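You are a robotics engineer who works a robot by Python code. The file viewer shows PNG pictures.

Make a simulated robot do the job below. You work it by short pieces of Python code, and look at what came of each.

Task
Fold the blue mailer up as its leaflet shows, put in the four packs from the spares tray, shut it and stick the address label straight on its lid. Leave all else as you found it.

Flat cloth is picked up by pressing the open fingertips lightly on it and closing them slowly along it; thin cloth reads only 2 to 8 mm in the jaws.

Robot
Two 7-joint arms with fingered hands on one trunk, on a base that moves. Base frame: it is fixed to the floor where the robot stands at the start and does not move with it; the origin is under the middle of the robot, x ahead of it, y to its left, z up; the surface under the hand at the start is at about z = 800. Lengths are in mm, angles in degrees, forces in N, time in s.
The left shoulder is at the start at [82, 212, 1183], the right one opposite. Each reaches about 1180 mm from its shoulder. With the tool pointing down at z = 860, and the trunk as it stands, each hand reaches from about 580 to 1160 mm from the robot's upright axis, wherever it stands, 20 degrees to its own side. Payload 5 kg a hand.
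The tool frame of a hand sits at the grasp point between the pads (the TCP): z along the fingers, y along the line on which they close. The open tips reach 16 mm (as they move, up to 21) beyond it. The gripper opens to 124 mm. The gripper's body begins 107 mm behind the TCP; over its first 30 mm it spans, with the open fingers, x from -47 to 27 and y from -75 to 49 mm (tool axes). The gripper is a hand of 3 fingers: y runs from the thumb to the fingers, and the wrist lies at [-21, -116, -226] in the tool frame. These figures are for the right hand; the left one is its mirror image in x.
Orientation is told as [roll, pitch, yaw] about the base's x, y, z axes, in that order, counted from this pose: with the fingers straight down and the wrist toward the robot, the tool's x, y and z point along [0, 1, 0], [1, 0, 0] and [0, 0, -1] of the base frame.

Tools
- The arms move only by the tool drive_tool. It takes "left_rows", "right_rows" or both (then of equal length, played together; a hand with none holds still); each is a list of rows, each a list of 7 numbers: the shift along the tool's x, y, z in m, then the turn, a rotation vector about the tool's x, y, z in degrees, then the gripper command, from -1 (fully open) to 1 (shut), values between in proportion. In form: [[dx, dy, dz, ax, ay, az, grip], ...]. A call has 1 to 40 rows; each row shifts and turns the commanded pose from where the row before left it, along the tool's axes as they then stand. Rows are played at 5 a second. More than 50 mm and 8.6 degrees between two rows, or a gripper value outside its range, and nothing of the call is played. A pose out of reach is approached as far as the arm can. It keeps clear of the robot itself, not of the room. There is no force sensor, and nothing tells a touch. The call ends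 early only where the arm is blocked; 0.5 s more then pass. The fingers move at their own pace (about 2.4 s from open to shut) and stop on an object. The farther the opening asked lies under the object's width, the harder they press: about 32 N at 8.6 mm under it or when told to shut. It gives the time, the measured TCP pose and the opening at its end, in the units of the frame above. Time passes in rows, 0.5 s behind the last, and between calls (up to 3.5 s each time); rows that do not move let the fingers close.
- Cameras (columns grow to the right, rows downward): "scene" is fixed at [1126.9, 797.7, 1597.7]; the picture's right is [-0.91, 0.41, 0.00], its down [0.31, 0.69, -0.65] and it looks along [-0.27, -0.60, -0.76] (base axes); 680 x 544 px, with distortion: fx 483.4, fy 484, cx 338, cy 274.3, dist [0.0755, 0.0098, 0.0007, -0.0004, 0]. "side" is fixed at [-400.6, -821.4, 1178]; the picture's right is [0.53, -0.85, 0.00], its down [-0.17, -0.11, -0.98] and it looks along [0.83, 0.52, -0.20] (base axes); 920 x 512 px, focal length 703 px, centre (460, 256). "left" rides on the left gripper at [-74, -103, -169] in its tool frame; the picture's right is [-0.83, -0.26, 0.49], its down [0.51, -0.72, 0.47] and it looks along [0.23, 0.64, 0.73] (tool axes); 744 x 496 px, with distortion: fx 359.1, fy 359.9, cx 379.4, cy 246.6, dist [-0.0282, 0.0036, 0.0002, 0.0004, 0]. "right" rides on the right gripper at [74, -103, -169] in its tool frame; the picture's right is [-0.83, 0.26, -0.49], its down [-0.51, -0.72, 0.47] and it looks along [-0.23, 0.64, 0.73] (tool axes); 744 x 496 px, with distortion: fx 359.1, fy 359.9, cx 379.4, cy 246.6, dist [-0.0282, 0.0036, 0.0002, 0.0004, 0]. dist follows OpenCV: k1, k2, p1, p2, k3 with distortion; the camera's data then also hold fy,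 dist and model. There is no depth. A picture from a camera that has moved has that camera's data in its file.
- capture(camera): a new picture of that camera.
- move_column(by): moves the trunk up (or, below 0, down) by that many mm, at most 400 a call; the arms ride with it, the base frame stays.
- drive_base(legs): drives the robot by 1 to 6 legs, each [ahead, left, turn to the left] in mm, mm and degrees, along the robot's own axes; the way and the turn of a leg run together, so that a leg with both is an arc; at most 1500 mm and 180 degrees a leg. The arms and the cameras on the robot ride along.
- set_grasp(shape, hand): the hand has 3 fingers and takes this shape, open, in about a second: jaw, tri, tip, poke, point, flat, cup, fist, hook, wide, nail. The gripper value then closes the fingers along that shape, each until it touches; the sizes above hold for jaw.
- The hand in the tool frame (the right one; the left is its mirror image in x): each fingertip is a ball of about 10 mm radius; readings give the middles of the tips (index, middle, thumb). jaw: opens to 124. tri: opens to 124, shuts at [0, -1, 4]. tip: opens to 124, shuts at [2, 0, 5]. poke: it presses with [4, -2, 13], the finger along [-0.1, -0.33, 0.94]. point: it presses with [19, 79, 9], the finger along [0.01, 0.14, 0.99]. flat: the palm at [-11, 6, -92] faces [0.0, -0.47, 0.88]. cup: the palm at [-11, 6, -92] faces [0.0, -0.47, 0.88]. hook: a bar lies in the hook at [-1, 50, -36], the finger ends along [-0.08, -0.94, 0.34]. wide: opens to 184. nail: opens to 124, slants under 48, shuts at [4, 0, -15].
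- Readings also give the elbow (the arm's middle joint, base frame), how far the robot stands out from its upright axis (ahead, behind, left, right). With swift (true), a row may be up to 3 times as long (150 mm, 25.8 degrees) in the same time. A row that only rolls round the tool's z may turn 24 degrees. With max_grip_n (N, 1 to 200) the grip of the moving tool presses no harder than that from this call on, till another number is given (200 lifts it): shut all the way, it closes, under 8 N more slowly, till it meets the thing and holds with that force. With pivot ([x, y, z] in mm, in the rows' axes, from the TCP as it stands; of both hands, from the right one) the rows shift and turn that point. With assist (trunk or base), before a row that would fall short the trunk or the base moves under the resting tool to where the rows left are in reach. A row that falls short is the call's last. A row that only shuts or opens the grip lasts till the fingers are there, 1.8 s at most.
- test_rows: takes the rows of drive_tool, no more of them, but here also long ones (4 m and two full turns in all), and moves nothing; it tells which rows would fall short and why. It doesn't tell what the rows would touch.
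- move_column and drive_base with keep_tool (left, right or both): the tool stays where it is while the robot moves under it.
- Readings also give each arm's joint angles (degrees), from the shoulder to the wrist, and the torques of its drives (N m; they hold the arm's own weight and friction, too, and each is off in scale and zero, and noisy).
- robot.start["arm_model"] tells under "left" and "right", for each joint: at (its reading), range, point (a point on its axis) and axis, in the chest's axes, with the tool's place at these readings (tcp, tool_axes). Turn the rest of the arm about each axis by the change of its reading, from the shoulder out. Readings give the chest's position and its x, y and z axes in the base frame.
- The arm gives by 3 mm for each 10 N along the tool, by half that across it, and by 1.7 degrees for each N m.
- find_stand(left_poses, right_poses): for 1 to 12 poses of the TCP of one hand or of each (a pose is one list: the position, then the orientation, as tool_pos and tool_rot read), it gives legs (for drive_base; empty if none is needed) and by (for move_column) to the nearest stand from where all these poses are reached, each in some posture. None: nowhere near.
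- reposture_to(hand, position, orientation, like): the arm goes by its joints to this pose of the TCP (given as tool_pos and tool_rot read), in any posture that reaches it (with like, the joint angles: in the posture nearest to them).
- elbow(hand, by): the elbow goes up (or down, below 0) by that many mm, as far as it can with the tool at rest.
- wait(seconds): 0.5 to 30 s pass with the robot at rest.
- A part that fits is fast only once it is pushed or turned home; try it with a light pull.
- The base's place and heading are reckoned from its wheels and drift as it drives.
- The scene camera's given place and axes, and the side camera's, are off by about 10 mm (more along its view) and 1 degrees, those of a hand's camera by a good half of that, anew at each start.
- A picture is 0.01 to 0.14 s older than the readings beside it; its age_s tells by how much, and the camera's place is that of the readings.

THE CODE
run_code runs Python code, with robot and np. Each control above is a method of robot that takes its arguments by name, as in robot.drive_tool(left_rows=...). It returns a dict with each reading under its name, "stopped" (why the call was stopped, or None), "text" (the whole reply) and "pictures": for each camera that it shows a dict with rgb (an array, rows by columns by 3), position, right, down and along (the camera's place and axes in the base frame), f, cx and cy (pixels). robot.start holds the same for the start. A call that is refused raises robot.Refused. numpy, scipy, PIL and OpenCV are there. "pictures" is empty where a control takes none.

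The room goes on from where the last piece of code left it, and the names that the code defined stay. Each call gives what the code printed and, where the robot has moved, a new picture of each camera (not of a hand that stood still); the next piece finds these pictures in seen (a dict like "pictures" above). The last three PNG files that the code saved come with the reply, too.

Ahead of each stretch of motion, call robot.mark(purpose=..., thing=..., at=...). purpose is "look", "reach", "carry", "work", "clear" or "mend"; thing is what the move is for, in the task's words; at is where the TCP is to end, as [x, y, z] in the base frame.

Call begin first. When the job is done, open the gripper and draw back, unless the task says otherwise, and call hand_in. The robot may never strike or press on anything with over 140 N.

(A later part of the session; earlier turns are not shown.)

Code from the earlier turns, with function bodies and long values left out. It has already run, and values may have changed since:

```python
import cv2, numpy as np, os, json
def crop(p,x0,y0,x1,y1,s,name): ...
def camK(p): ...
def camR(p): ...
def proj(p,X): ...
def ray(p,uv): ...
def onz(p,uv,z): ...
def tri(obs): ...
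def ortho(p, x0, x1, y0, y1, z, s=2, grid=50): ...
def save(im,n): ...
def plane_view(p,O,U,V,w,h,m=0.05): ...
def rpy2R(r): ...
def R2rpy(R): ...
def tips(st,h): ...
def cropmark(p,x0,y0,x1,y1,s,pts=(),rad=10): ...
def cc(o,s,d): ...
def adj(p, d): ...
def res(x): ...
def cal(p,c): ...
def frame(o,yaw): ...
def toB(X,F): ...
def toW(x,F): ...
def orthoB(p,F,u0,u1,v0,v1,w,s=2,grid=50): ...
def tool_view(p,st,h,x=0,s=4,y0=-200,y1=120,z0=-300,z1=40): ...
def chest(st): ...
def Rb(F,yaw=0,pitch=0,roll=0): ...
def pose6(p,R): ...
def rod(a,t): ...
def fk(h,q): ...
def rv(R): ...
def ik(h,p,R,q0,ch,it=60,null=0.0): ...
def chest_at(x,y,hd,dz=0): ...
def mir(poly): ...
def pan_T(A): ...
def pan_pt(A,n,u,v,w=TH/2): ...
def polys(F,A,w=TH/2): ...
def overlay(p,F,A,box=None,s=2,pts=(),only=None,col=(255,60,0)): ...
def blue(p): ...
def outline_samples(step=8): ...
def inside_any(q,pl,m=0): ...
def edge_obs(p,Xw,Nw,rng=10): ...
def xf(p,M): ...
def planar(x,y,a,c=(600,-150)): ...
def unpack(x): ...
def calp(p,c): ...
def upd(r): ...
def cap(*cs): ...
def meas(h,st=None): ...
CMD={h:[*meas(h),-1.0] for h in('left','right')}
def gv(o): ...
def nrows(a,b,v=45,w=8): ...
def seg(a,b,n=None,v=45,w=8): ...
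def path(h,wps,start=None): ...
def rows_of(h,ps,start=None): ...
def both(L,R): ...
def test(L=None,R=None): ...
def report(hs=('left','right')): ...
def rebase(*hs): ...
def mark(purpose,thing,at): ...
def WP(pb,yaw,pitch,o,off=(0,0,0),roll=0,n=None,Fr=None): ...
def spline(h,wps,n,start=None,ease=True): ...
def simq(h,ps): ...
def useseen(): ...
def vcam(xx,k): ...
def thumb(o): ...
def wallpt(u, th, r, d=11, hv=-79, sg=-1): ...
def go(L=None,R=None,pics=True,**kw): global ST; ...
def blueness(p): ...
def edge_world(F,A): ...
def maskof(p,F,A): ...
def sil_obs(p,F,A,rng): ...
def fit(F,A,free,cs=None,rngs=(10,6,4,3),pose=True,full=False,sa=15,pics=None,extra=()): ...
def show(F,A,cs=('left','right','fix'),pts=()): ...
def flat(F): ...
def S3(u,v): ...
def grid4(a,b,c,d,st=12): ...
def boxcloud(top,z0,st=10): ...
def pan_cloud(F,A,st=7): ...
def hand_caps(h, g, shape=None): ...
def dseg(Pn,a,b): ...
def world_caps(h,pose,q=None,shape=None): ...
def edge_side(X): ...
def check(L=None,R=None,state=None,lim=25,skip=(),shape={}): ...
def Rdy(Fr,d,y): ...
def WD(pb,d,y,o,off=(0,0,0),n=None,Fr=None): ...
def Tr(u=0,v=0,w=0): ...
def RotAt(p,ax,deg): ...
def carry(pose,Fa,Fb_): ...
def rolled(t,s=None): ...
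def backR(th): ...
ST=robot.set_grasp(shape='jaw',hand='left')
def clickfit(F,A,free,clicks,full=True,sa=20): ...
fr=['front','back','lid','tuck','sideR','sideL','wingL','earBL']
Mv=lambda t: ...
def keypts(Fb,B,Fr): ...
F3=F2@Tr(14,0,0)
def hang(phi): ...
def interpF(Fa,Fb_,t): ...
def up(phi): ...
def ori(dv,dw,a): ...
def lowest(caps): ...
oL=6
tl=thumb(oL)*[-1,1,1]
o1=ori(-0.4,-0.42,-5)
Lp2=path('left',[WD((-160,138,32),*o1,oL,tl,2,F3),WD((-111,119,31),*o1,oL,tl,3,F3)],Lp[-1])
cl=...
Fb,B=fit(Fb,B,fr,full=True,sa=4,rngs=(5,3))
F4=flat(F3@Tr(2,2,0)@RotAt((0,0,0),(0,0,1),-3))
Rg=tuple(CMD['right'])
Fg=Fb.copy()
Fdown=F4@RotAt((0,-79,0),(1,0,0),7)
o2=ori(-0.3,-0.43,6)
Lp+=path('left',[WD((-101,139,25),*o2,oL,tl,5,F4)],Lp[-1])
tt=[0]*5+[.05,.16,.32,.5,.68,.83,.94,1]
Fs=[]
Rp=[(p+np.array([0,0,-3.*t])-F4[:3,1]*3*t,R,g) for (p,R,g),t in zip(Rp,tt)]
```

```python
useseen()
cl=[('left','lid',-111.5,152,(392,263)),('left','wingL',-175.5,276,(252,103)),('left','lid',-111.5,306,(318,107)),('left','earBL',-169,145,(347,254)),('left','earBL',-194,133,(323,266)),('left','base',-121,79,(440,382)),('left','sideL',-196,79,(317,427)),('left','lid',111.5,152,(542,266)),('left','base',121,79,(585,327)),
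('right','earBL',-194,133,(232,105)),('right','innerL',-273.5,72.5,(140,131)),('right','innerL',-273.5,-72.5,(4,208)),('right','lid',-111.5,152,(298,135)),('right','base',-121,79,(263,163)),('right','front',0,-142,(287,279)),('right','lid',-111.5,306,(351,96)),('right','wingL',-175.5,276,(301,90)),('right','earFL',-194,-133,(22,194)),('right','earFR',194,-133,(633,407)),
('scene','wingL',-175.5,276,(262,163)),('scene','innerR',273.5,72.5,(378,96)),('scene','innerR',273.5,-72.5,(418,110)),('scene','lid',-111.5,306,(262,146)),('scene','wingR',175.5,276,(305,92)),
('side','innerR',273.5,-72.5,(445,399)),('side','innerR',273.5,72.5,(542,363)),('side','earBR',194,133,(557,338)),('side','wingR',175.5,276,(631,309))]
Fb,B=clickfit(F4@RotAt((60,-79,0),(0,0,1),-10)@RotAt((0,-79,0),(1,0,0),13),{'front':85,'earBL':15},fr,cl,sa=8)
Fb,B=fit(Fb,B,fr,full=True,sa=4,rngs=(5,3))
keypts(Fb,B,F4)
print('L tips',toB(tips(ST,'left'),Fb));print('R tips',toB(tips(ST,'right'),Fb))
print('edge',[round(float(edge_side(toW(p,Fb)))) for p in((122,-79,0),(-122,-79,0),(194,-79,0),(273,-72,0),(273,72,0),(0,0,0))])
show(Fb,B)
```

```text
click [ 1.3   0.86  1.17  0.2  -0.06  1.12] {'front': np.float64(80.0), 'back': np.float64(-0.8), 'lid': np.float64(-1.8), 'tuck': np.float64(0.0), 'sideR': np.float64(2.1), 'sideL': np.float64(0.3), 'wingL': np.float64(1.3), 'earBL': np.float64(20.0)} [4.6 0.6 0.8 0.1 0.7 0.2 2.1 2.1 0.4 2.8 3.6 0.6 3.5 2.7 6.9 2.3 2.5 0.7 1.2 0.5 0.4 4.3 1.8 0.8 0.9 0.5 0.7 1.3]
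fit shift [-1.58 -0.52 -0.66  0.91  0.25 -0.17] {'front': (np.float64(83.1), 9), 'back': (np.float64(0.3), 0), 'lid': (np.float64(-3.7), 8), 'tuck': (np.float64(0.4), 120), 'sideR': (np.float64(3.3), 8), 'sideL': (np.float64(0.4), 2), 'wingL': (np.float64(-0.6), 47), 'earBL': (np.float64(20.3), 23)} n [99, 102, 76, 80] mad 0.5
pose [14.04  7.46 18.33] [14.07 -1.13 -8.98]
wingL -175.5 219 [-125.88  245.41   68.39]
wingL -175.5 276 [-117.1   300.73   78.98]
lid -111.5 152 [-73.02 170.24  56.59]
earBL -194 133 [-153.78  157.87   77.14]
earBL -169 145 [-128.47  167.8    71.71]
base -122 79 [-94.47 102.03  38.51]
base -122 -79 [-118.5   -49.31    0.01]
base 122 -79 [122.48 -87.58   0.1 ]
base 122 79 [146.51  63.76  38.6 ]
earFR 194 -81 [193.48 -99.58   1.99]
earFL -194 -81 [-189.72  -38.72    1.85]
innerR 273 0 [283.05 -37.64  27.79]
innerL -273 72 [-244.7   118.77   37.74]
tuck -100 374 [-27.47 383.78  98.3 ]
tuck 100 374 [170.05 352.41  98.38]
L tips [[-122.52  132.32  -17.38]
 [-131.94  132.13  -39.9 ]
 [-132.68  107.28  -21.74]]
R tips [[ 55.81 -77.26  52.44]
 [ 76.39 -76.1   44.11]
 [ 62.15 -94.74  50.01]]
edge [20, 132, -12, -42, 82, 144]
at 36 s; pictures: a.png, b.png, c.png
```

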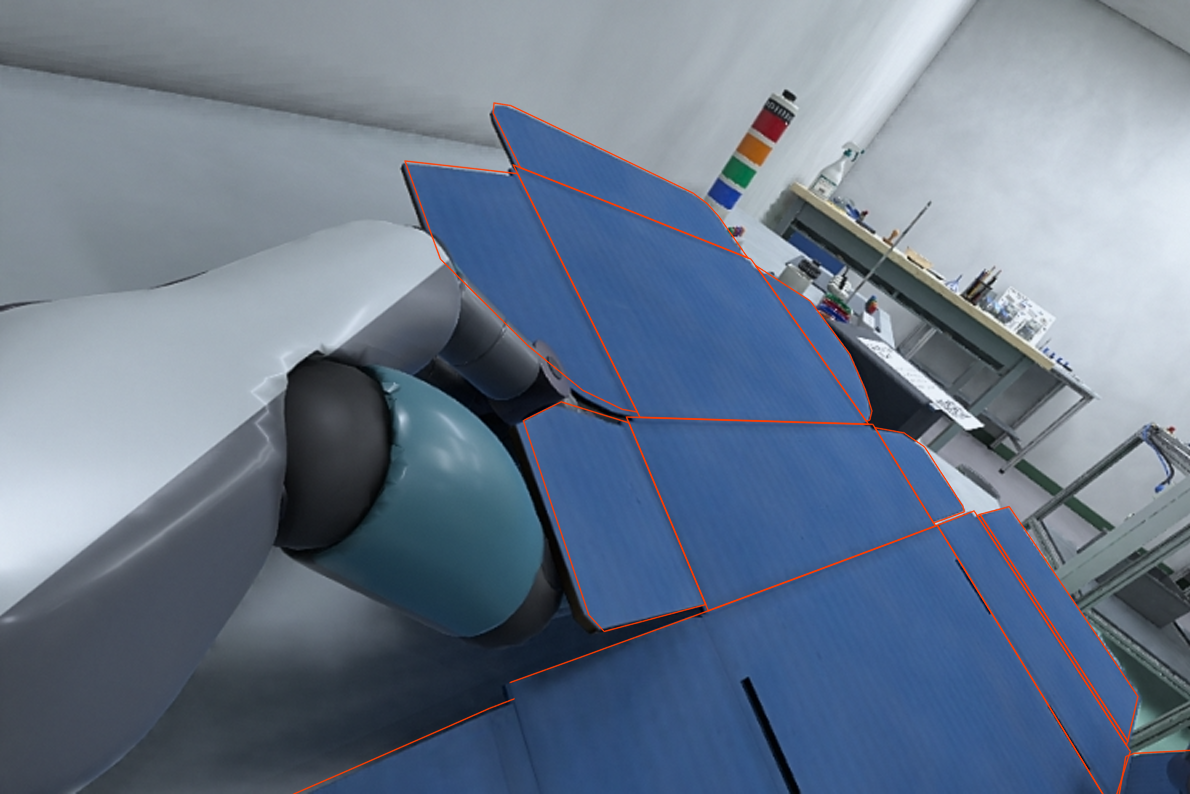

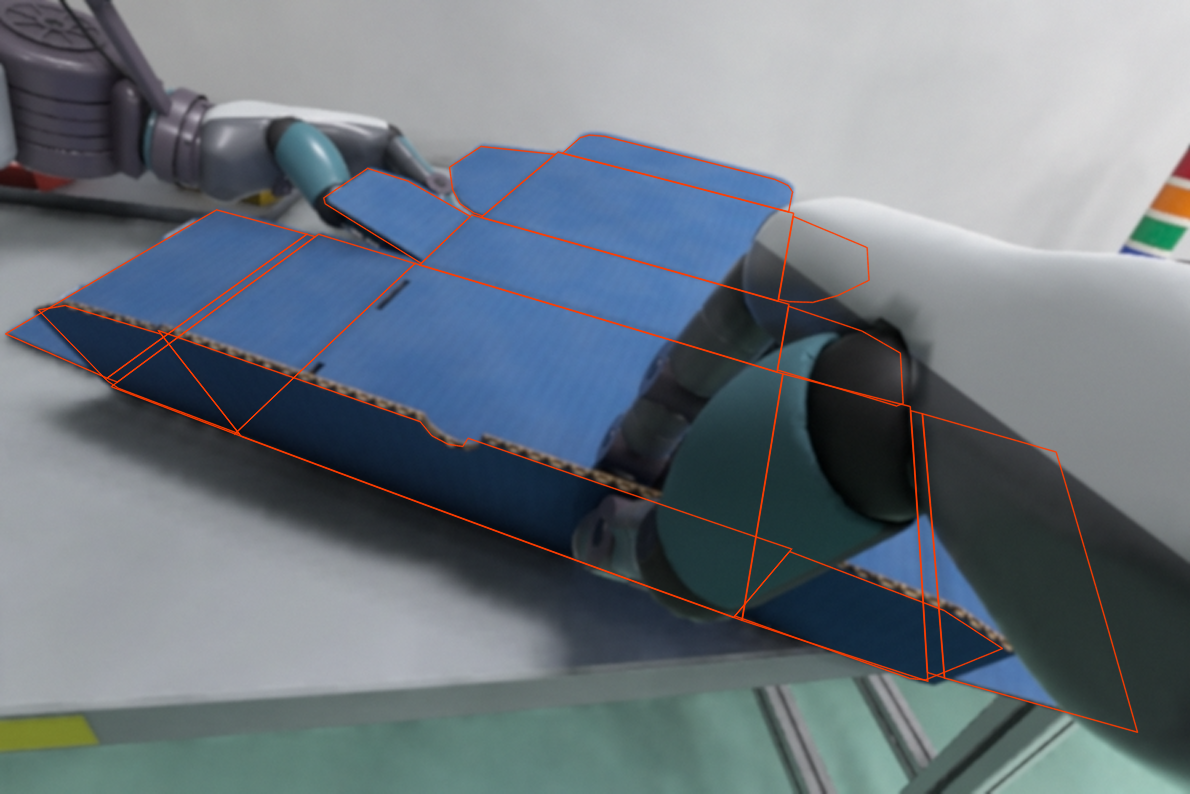

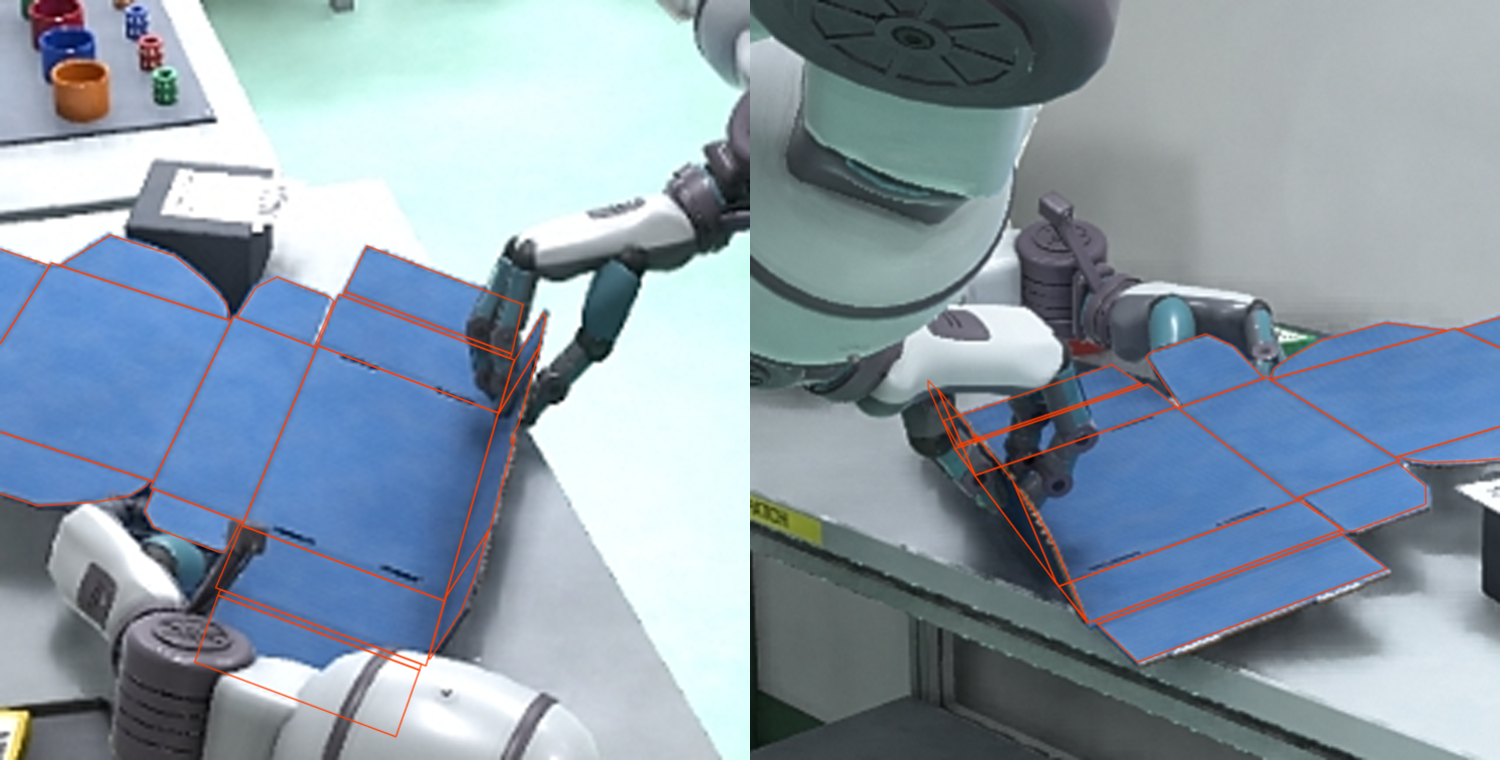

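```python
Rg=tuple(CMD['right']);Fg=Fb.copy()
piv=toB(toW((-185,115,0),Fb),F4);piv[2]=0
def sw(t): return F4@Tr(-6*t,0,3*min(1,3*t))@RotAt(piv,(0,0,1),8.5*t)
Rp=[carry(Rg,F4,sw(t)) for t in(.12,.35,.65,.88,1)]
print(toB(Rp[-1][0],F4)-toB(Rg[0],F4))
mark('mend','blue mailer',Rp[-1][0])
go(None,Rp)
cap()
Fb,B=fit(sw(1)@Tr(0,0,-3)@np.linalg.inv(F4)@Fg,B,fr,full=True,sa=4,rngs=(16,12,8,5,3))
keypts(Fb,B,F4)
print('L tips',toB(tips(ST,'left'),Fb));print('R tips',toB(tips(ST,'right'),Fb))
print('edge',[round(float(edge_side(toW(p,Fb)))) for p in((122,-79,0),(-122,-79,0),(194,-79,0),(273,-72,0),(273,72,0),(0,0,0))])
show(Fb,B)
```

```text
[27.23 34.28  3.  ]
t 38.0
left B [-73.86 112.47  27.05] err [ 1.48 -3.14 -0.7 ] rot [ 0.1 -0.  -0.1] open 3.2 q [76.8, 34.3, -45.2, 69.3, 120.3, -52.1, -6.6] elbow [-472. -320.  112.]
   tips [[-61.7, 119.3, 34.3], [-69.8, 126.4, 12.4], [-76.1, 98.8, 24.1]] tool [[-9.0, 12.0, 4.7], [15.4, 12.9, 4.9], [-0.1, -13.6, 4.1]] tq [39.07, 4.52, 12.31, 6.03, 2.05, 0.82, -0.9]
right B [ 104.72 -107.4    50.85] err [1.91 0.01 1.45] rot [ 0.1  0.3 -0.3] open 0.2 q [-47.4, 123.6, 48.9, 132.8, 0.1, -45.9, 126.7] elbow [ 580. -412.  416.]
   tips [[98.8, -101.3, 51.2], [117.0, -99.5, 44.0], [103.6, -117.1, 45.1]] tool [[4.8, 5.9, 3.8], [-14.8, 5.6, 3.1], [-0.2, -11.0, 2.8]] tq [26.62, 3.1, 13.86, 3.01, -0.91, -0.3, 0.25]
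fit shift [ 1.08 -1.07  3.02 -0.05  1.21 -1.22] {'front': (np.float64(88.0), 19), 'back': (np.float64(-0.7), 0), 'lid': (np.float64(-3.7), 7), 'tuck': (np.float64(1.1), 114), 'sideR': (np.float64(2.7), 3), 'sideL': (np.float64(0.3), 3), 'wingL': (np.float64(-1.5), 40), 'earBL': (np.float64(16.2), 19)} n [115, 93, 71, 65] mad 0.6
pose [27.86 31.63 21.  ] [14.07  1.26 -1.59]
wingL -175.5 219 [-141.05  249.62   72.05]
wingL -175.5 276 [-139.42  305.78   81.65]
lid -111.5 152 [-78.99 181.74  60.78]
earBL -194 133 [-158.63  160.37   78.8 ]
earBL -169 145 [-134.42  173.07   74.18]
base -122 79 [-91.67 111.    44.21]
base -122 -79 [-96.42 -42.2    5.87]
base 122 -79 [147.42 -48.23  -0.28]
base 122 79 [152.18 104.97  38.06]
earFR 194 -81 [219.41 -50.56  -0.17]
earFL -194 -81 [-168.35  -40.97    9.61]
innerR 273 0 [300.67  22.92  21.96]
innerL -273 72 [-242.77  107.73   47.18]
tuck -100 374 [-61.12 399.97  99.1 ]
tuck 100 374 [138.75 395.03  94.06]
L tips [[-117.31  122.35  -19.99]
 [-125.39  123.26  -43.01]
 [-129.88   98.85  -24.94]]
R tips [[ 59.22 -73.82  51.18]
 [ 77.34 -72.39  43.8 ]
 [ 65.39 -90.23  49.09]]
edge [50, 131, 26, 6, 138, 163]
at 38 s; pictures: scene, right, side, a.png, b.png, c.png
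```

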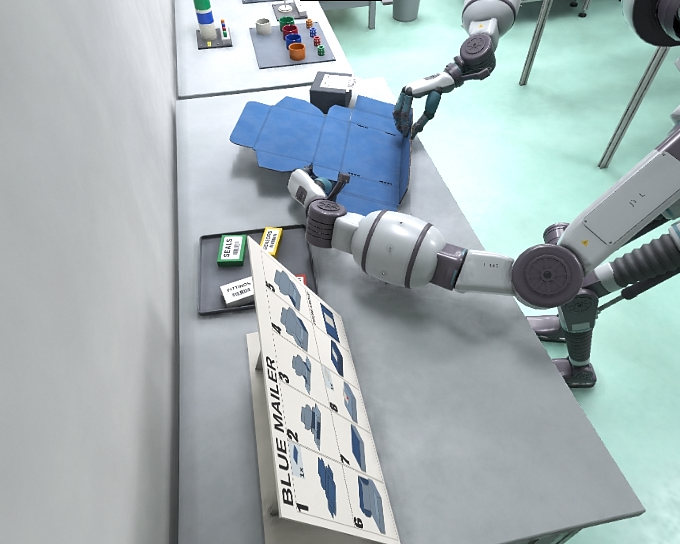

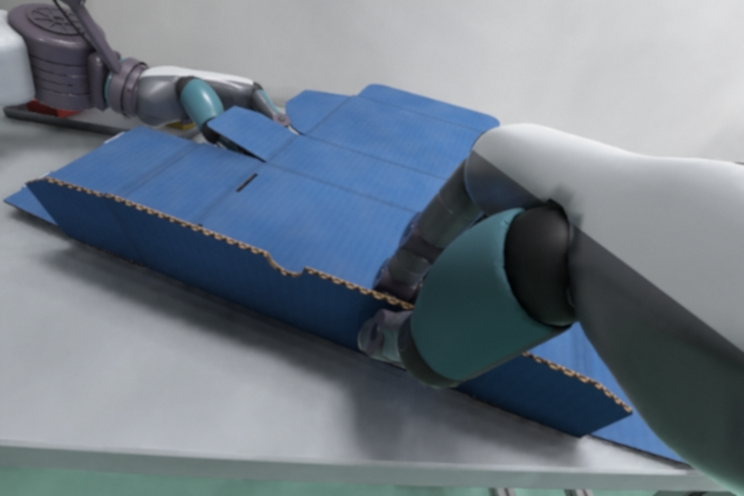

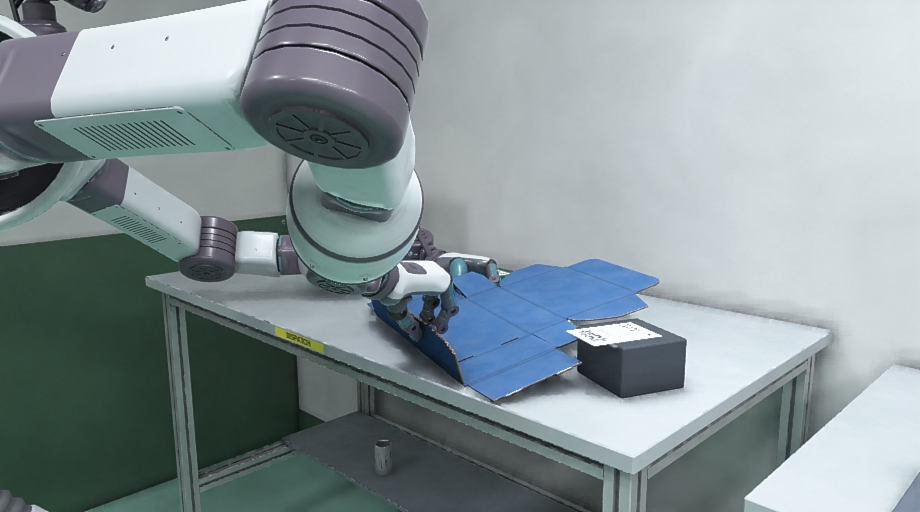

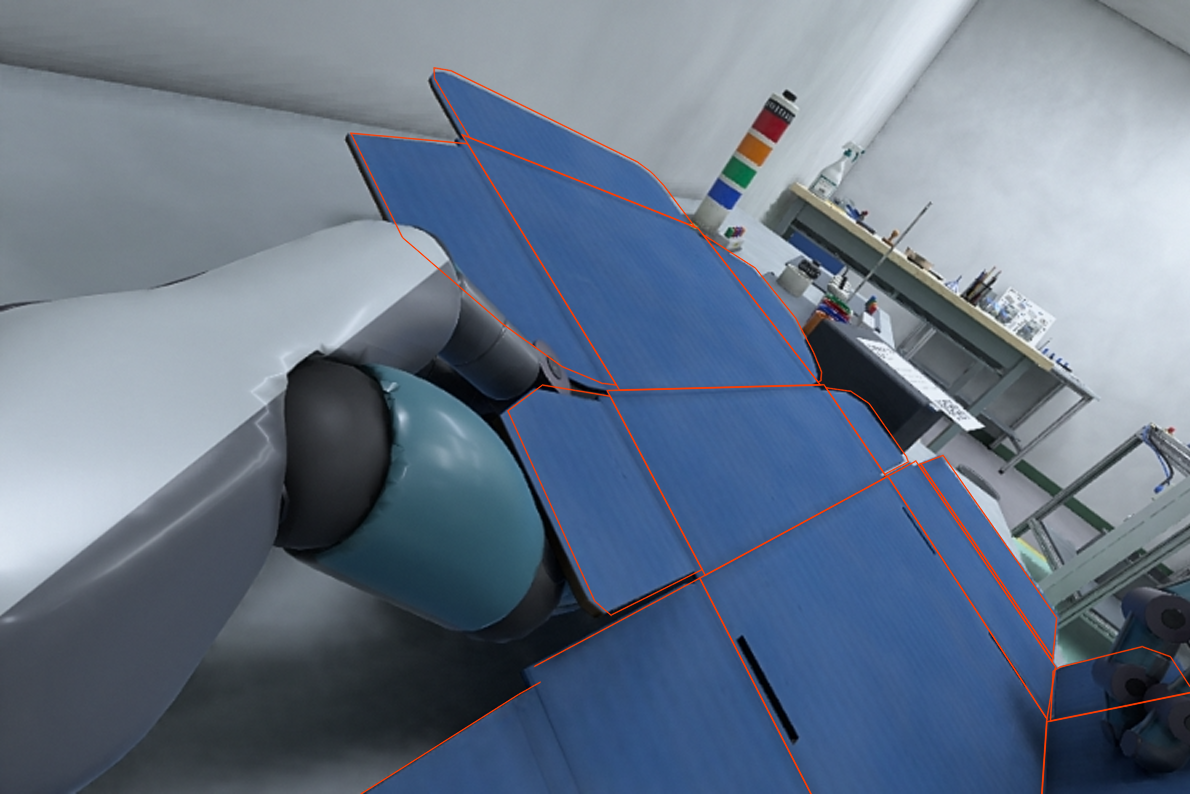

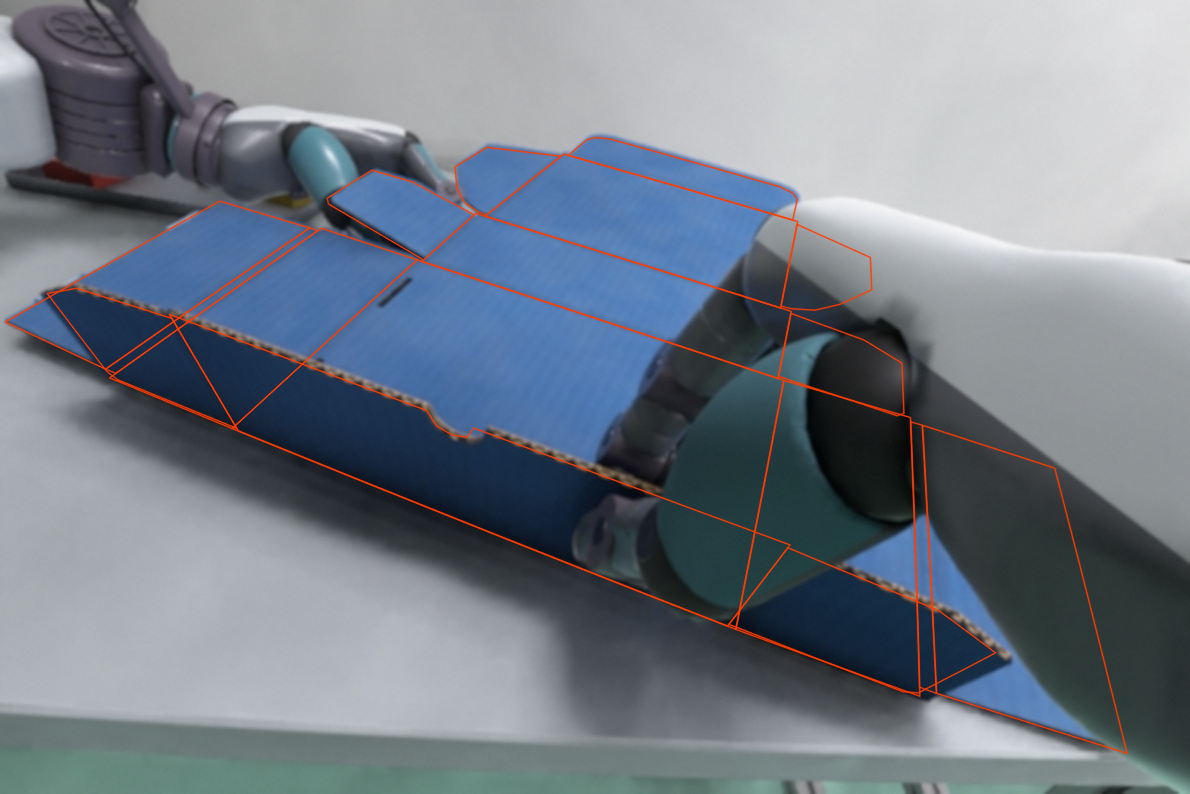

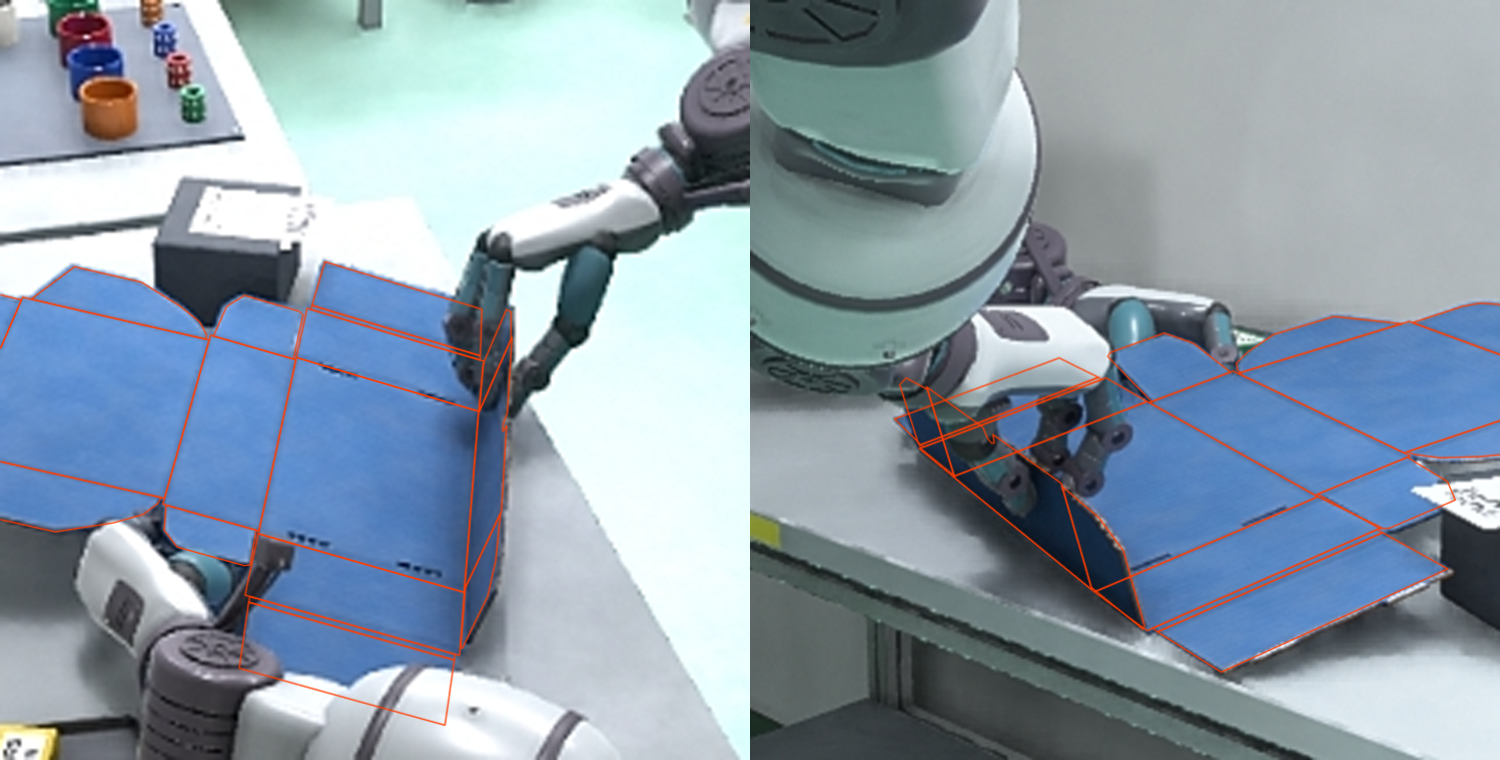

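```python
F5=flat(Fb@Tr(0,-79,0))@Tr(0,79,0)
Rg=tuple(CMD['right']);print(toB(Rg[0],F5),toB(tips(ST,'left'),F5))
F6=F5@Tr(-12,-14,0)
Rp=[carry(Rg,F5,F5@Tr(-12*t,-14*t,-1*t)) for t in(.2,.55,.85,1)]
Lg=tuple(CMD['left'])
Lp=[carry(Lg,F5,F5@Tr(8*t,30*t,2*t)) for t in(.2,.55,.85,1)]
oR=88;tR=thumb(oR)
Rp+=path('right',[WP((58,-99,44),2,8,40,thumb(40),roll=16,n=4,Fr=F6),WP((52,-99,30),2,2,oR,tR,roll=4,n=5,Fr=F6),WP((50,-94,8),2,-3,oR,tR,n=4,Fr=F6)],Rp[-1])
print([np.round(np.degrees(rv(F6[:3,:3].T@p[1]@Rb(F6).T@F6[:3,:3]))) for p in Rp[3::3]])
check(Lp,Rp,(F6,{'front':80}),skip=('back','lid','earBL','wingL'),lim=22);test(Lp,Rp);print(toB(Rp[-1][0],F6))
```

```text
[ 65.01 -91.79  49.4 ] [[-117.79  120.44   34.26]
 [-126.47  126.86   12.36]
 [-130.49   98.76   24.08]]
[array([16., 25.,  8.]), array([10., 18.,  3.]), array([ 5., 11.,  1.]), array([2., 4., 2.]), array([-2.,  1.,  2.])]
  near ('left', 'mid', 'table') 4.2 row 0
  near ('left', 'wrist', 'tray') 17.6 row 3
  near ('right', 'idx', 'front') -4.8 row 3
  near ('right', 'mid', 'front') -1.7 row 3
  near ('right', 'thb', 'front') -11.2 row 16
  near ('right', 'idx', 'base') -6.9 row 16
  near ('right', 'mid', 'base') -4.9 row 16
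  near ('right', 'idx', 'table') -6.7 row 16
  near ('right', 'mid', 'table') -6.7 row 16
  near ('right', 'thb', 'table') -1.1 row 16
  near ('right', 'thb', 'base') 6.7 row 16
  joints {'left': (44, 16, array([ 80.,  31., -46.,  62., 120., -54.,  -8.])), 'right': (0, 13, array([-36., 147.,  45., 122.,  43., -54., 111.]))} {'left': array([ 80.,  31., -46.,  62., 120., -54.,  -8.]), 'right': array([-41., 147.,  49., 119.,  48., -57., 103.])}
17 rows: every row is in reach
left fingertips at the last pose, as now bent (base frame): [[762.0, -183.0, 838.0], [773.0, -180.0, 816.0], [751.0, -160.0, 828.0]]
right fingertips at the last pose, as now bent (base frame): [[520.0, -196.0, 808.0], [510.0, -212.0, 809.0], [503.0, -190.0, 810.0]]
[ 48.56 -38.57   9.4 ]
at 38 s; pictures: scene, side
```

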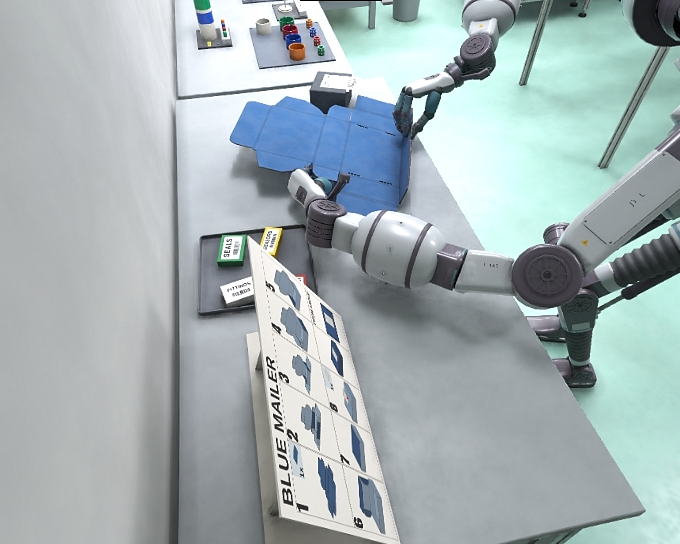

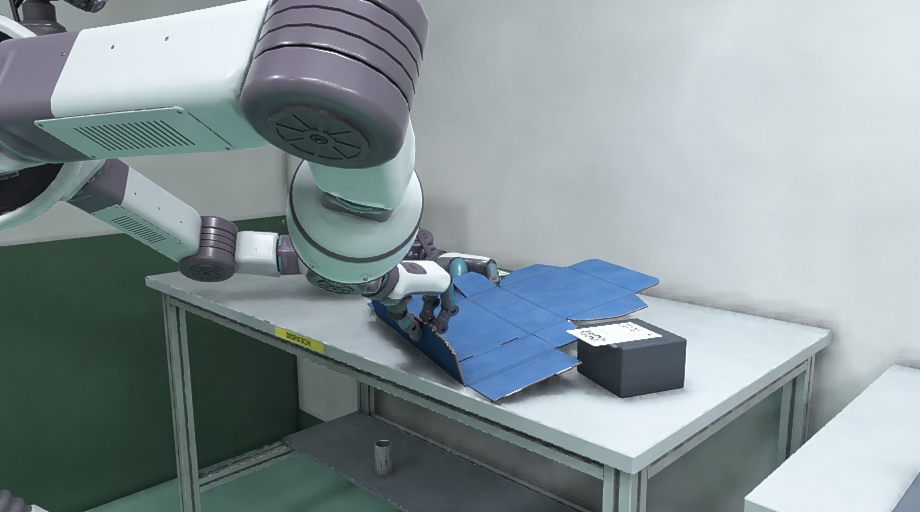

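```python
oR=100;tR=thumb(oR)
Rp=Rp[:4]
Rp+=path('right',[WP((58,-117,46),2,9,44,thumb(44),roll=16,n=4,Fr=F6),WP((42,-120,40),2,3,oR,tR,roll=3,n=6,Fr=F6),WP((36,-113,22),2,-1,oR,tR,n=2,Fr=F6),WP((34,-104,9),2,-3,oR,tR,n=3,Fr=F6)],Rp[-1])
print(toB(Rp[-1][0],F6));test(Lp,Rp)
mark('work','blue mailer base',Rp[-1][0])
go(Lp,Rp)
```

```text
[ 32.36 -42.58  10.09]
19 rows: every row is in reach
left fingertips at the last pose, as now bent (base frame): [[762.0, -183.0, 838.0], [773.0, -180.0, 816.0], [751.0, -160.0, 828.0]]
right fingertips at the last pose, as now bent (base frame): [[525.0, -179.0, 809.0], [516.0, -196.0, 810.0], [509.0, -174.0, 811.0]]
t 42.3
left B [-63.9  139.81  27.45] err [ 0.96 -5.02 -2.3 ] rot [ 0.1  0.2 -0.1] open 5.5 q [80.2, 30.9, -45.8, 62.9, 120.0, -53.8, -8.0] elbow [-446. -298.  119.]
   tips [[-49.9, 148.5, 33.4], [-59.9, 153.8, 12.7], [-66.2, 126.1, 24.5]] tool [[-8.1, 14.3, 6.1], [15.4, 12.9, 4.9], [-0.1, -13.6, 4.1]] tq [44.78, 2.03, 13.33, 9.07, 3.95, -0.19, -0.78]
right B [ 59.67 -69.6   19.25] err [-1.58 -1.    9.17] rot [ 1.4 -0.6  0. ] open 98.5 q [-46.6, 144.6, 58.1, 120.0, 46.9, -64.7, 99.6] elbow [ 456. -288.  446.]
   tips [[55.1, -5.2, 13.8], [77.1, -13.7, 15.0], [58.0, -130.8, 17.4]] tool [[7.7, 64.2, 3.6], [-14.7, 56.8, 2.8], [-1.3, -61.1, 3.6]] tq [28.58, 2.01, 10.31, -3.87, -0.44, 0.08, 0.33]
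at 43 s; pictures: scene, right, left, side
```

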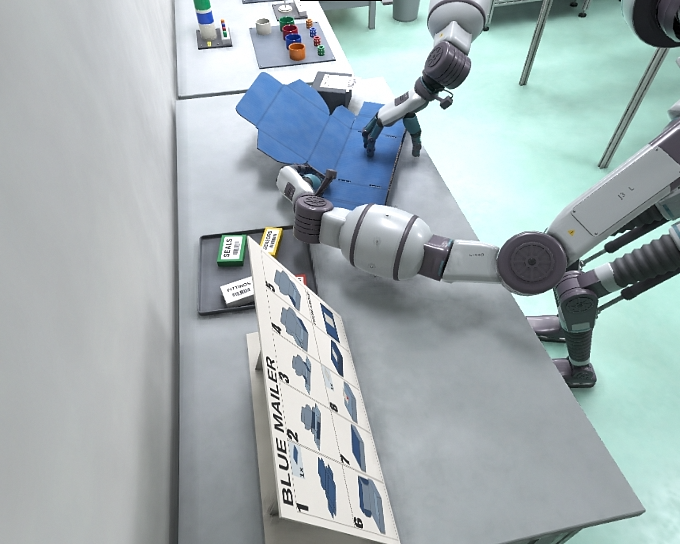

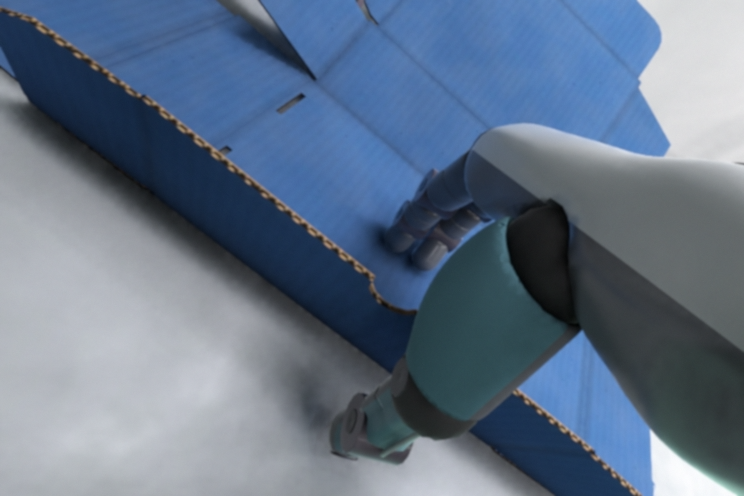

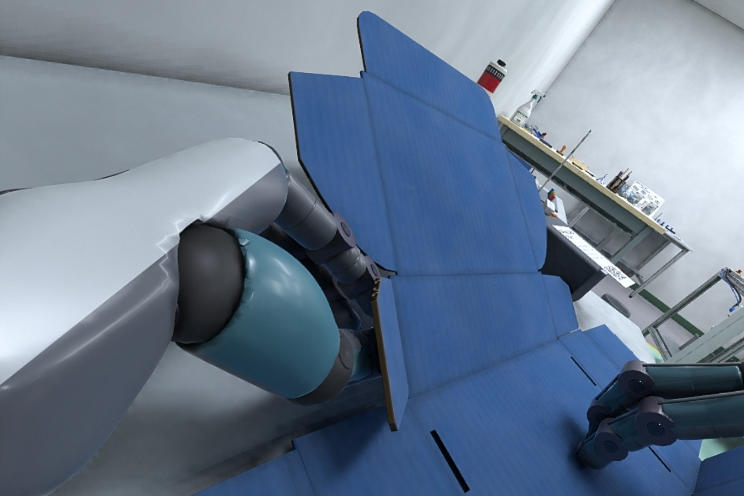

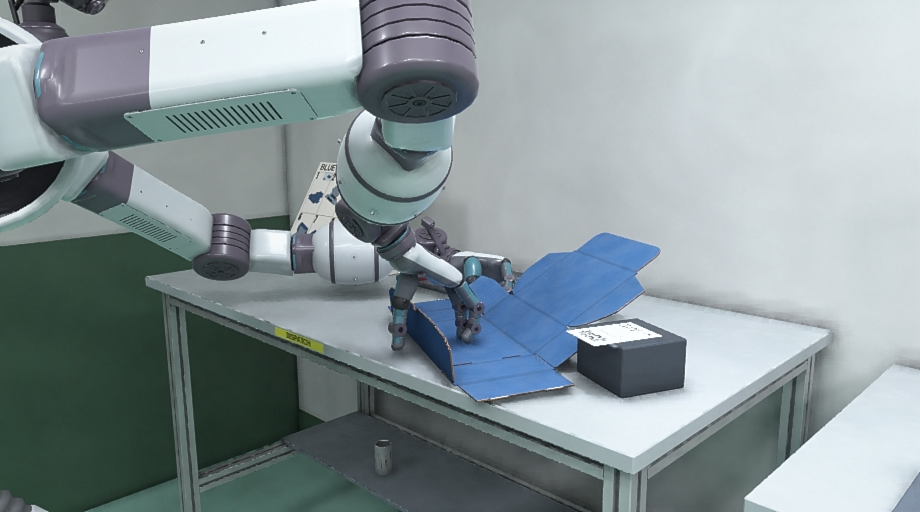

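```python
useseen()
cl=[('left','lid',-111.5,152,(395,273)),('left','wingL',-175.5,276,(290,71)),('left','lid',-111.5,306,(361,72)),('left','earBL',-194,85,(394,430)),('left','base',-121,79,(410,397)),('left','sideL',-196,79,(293,439)),('left','lid',111.5,152,(541,272)),('left','base',121,79,(557,339)),
('right','lid',-111.5,152,(377,23)),('right','base',-121,79,(316,78)),('right','front',0,-142,(383,304)),('right','lid',111.5,306,(640,80)),('right','wingR',175.5,276,(668,146)),('right','earFL',-194,-85,(31,102)),
('scene','wingL',-175.5,276,(257,147)),('scene','lid',-111.5,306,(257,127)),('scene','wingR',175.5,276,(303,80)),
('side','innerR',273.5,-72.5,(478,401)),('side','innerR',273.5,72.5,(572,385)),('side','wingR',175.5,276,(646,290)),('side','lid',111.5,306,(635,275))]
Fb,B=clickfit(F6@RotAt((60,-79,0),(0,0,1),-5),{'front':87,'earBL':50,'back':35},fr,cl,sa=12)
Fb,B=fit(Fb,B,fr,full=True,sa=4,rngs=(5,3))
F=flat(Fb)
keypts(Fb,B,F6)
print('L tips',toB(tips(ST,'left'),F));print('R tips',toB(tips(ST,'right'),F))
print('edge',[round(float(edge_side(toW(p,Fb)))) for p in((122,-79,0),(-122,-79,0),(194,-79,0),(273,-72,0),(273,72,0),(0,0,0))])
show(Fb,B)
```

```text
click [ 9.31 20.14  2.17  2.91 -0.26 -1.53] {'front': np.float64(85.1), 'back': np.float64(32.2), 'lid': np.float64(-5.3), 'tuck': np.float64(0.0), 'sideR': np.float64(1.6), 'sideL': np.float64(-0.4), 'wingL': np.float64(0.4), 'earBL': np.float64(36.5)} [8.1 0.7 1.6 0.6 1.4 2.9 2.  1.  2.  3.5 5.  1.9 1.4 5.1 1.  1.7 3.8 1.  2.1 1.5 2.6]
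fit shift [-1.47  1.05 -1.66 -0.77 -0.06 -0.46] {'front': (np.float64(83.7), 39), 'back': (np.float64(34.6), 1), 'lid': (np.float64(-6.0), 4), 'tuck': (np.float64(-0.3), 95), 'sideR': (np.float64(3.1), 13), 'sideL': (np.float64(1.0), 1), 'wingL': (np.float64(-0.3), 35), 'earBL': (np.float64(43.5), 8)} n [157, 112, 60, 25] mad 0.45
pose [16.82 25.47  0.56] [ 2.12 -0.39 -7.  ]
wingL -175.5 219 [-133.93  240.67   81.28]
wingL -175.5 276 [-128.08  289.29  110.44]
lid -111.5 152 [-77.3  175.51  47.62]
earBL -194 133 [-144.52  137.31   77.38]
earBL -169 145 [-124.06  154.85   70.85]
base -122 79 [-94.66 118.66   3.96]
base -122 -79 [-113.89  -38.05   -1.93]
base 122 -79 [128.29 -67.8   -0.84]
base 122 79 [147.51  88.92   5.05]
earFR 194 -81 [199.71 -76.87   1.45]
earFL -194 -81 [-185.39  -29.56   -0.28]
innerR 273 0 [287.49  -8.12  10.85]
innerL -273 72 [-245.39  130.03    5.65]
tuck -100 374 [-43.1  363.69 160.91]
tuck 100 374 [155.4  339.3  161.81]
L tips [[-129.38  124.2    33.42]
 [-140.26  127.33   12.74]
 [-140.78   98.96   24.49]]
R tips [[   4.77   -4.87   13.8 ]
 [  28.04   -8.65   15.  ]
 [  33.25 -127.17   17.37]]
edge [49, 159, 16, -13, 115, 174]
at 43 s; pictures: a.png, b.png, c.png
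```

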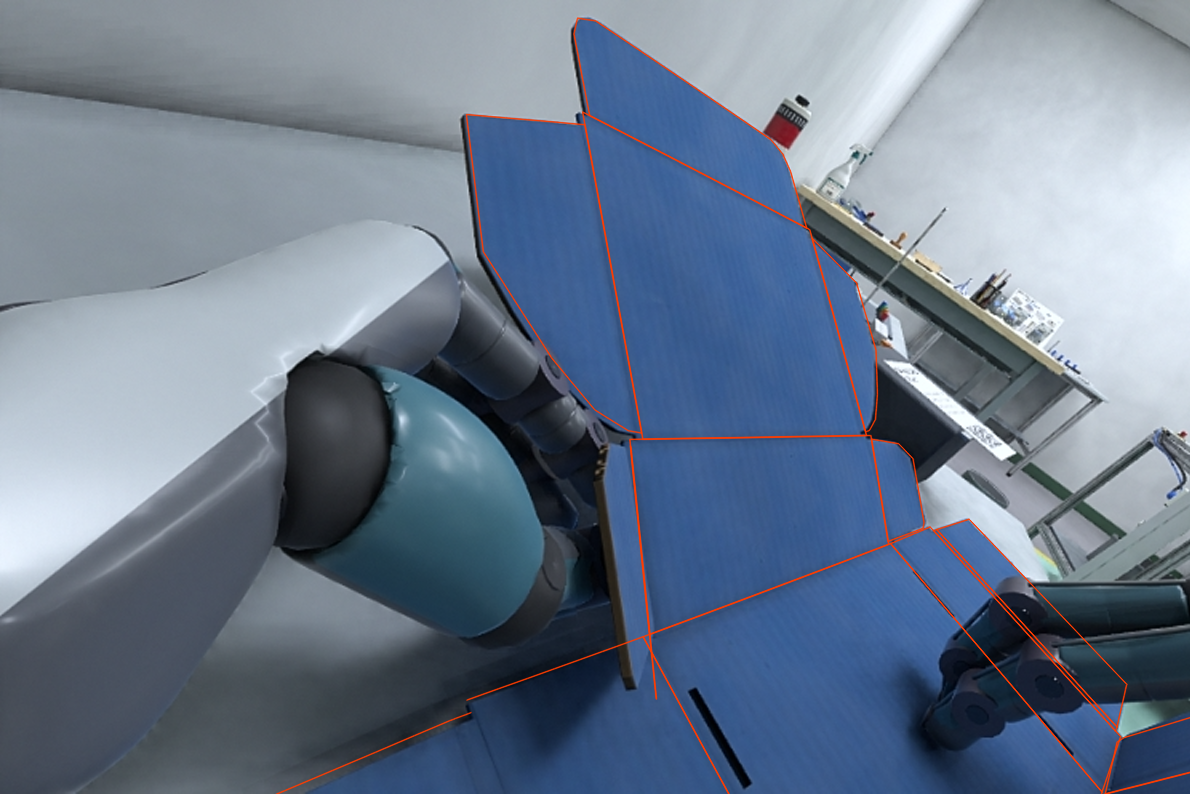

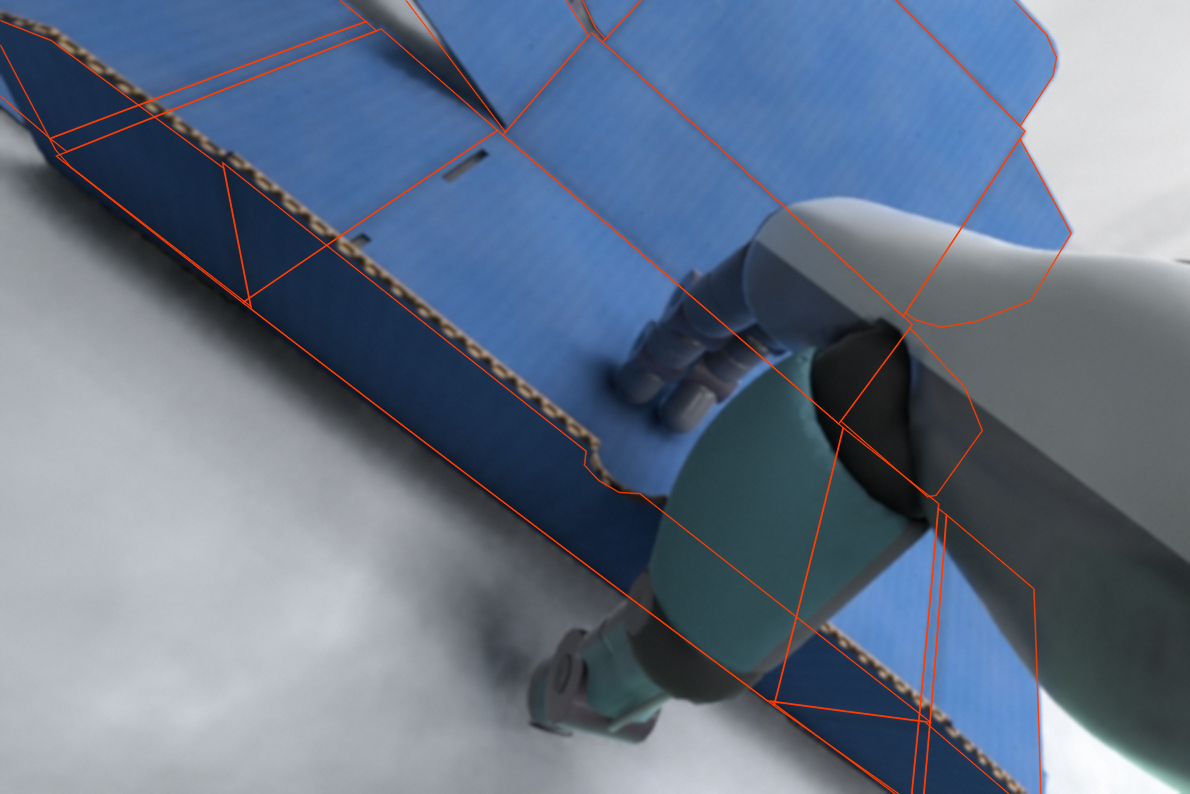

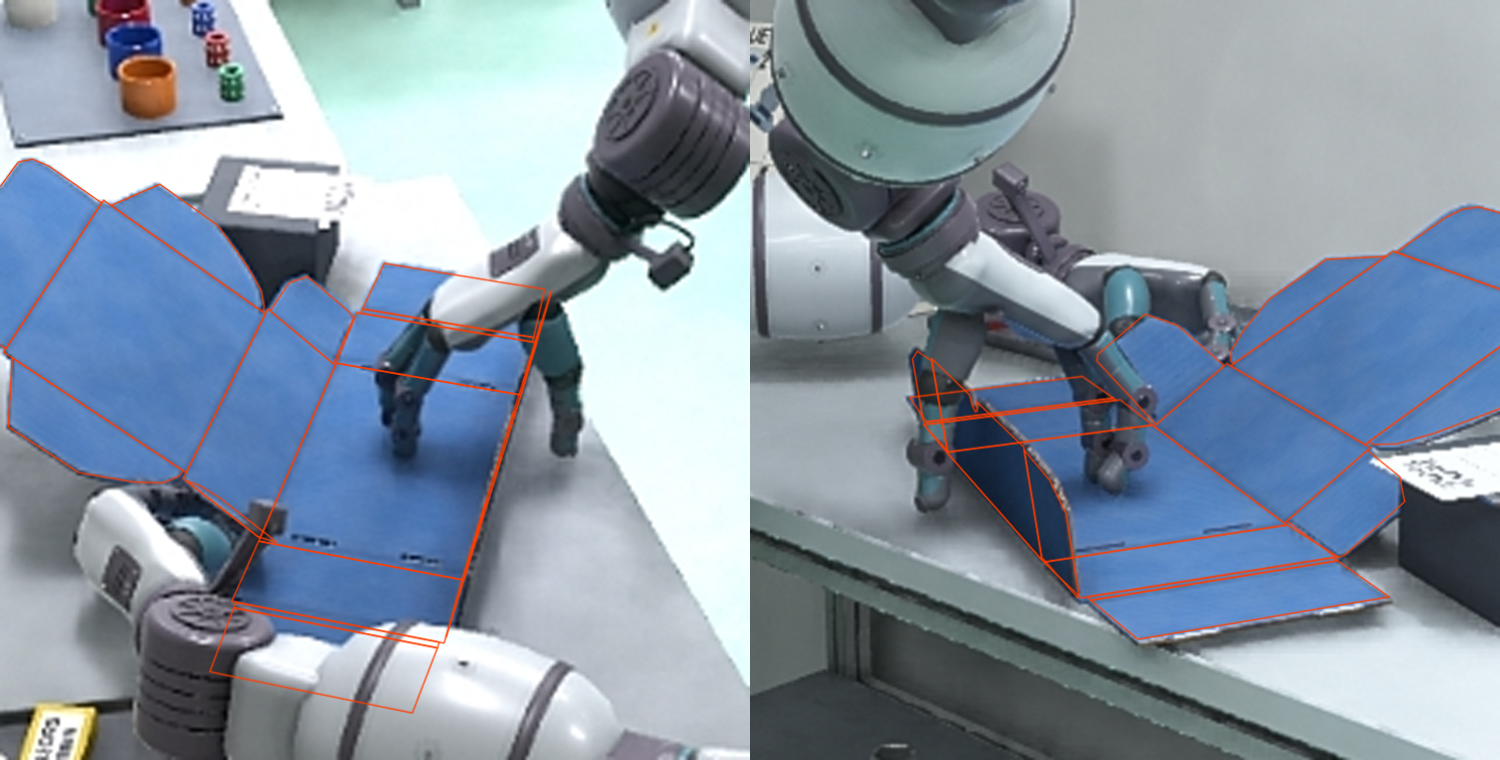

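```python
print(CMD['left'][1].T@F[:3,:3])
def backR(th):
    dv=np.interp(th,[25,60,100,143],[-0.17,-0.22,-0.17,-0.08]);dw=np.interp(th,[25,45,70,100,143],[-0.43,-0.43,-0.47,-0.58,-0.68])
    return ori(dv,dw,np.interp(th,[25,45,60,90,112,143],[7,18,33,58,70,76]))
Lp=path('left',[WD((-135,127,26),*backR(25),oL,tl,2),WD((-120,142,26),*backR(25),oL,tl,2),WD((-101,141,26),*backR(25),oL,tl,2)])
ths=[38,49,60,70,80,90,100,108,113]
Lf=[WD(wallpt(-100,th,59,11.5,79,1),*backR(th),oL,tl) for th in ths]
Rp=[(CMD['right'][0]+[0,0,-2.5],CMD['right'][1],CMD['right'][2])]
n1=len(Lp)
check(Lp+Lf,Rp,lambda i:(F,{'front':86,'back':28 if i<n1 else ths[i-n1]}),lim=30,skip=('base',))
test(Lp+path('left',Lf,Lp[-1]),Rp)
```

```text
[[-0.4   0.18 -0.9 ]
 [ 0.23  0.97  0.09]
 [ 0.89 -0.17 -0.43]]
  near ('left', 'idx', 'earBL') -6.2 row 0
  near ('right', 'idx', 'table') -8.9 row 0
  near ('right', 'mid', 'table') -8.9 row 0
  near ('right', 'thb', 'table') -2.6 row 0
  near ('left', 'idx', 'back') 0.9 row 1
  near ('left', 'mid', 'table') 5.2 row 1
  near ('left', 'flange', 'tray') 24.2 row 1
  near ('left', 'flange', 'packs') 24.8 row 1
  near ('left', 'idx', 'wingL') -10.8 row 2
  near ('left', 'thb', 'wingL') 0.9 row 4
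  near ('left', 'idx', 'lid') -2.7 row 5
  near ('left', 'thb', 'back') -8.7 row 5
  near ('left', 'mid', 'wingL') 1.4 row 5
  near ('left', 'thb', 'lid') -1.4 row 5
  near ('left', 'fore', 'table') 19.7 row 6
  near ('left', 'palm', 'wingL') -13.6 row 6
  near ('left', 'thb', 'earBL') -11.5 row 7
  near ('left', 'wrist', 'tray') 5.9 row 8
  near ('left', 'wrist', 'packs') -5.0 row 8
  near ('left', 'wrist', 'table') 16.1 row 8
  joints {'left': (31, 14, array([ 83.,  20., -35.,  53., 126., -84., -71.])), 'right': (2, 0, array([-48., 145.,  58., 119.,  47., -63.,  99.]))} {'left': array([ 83.,  20., -35.,  53., 126., -84., -71.]), 'right': array([-48., 145.,  58., 119.,  47., -63.,  99.])}
20 rows: every row is in reach
left fingertips at the last pose, as now bent (base frame): [[681.0, -182.0, 883.0], [700.0, -197.0, 876.0], [696.0, -171.0, 861.0]]
right fingertips at the last pose, as now bent (base frame): [[574.0, -204.0, 803.0], [566.0, -225.0, 803.0], [465.0, -150.0, 811.0]]
at 43 s; pictures: scene, side
```

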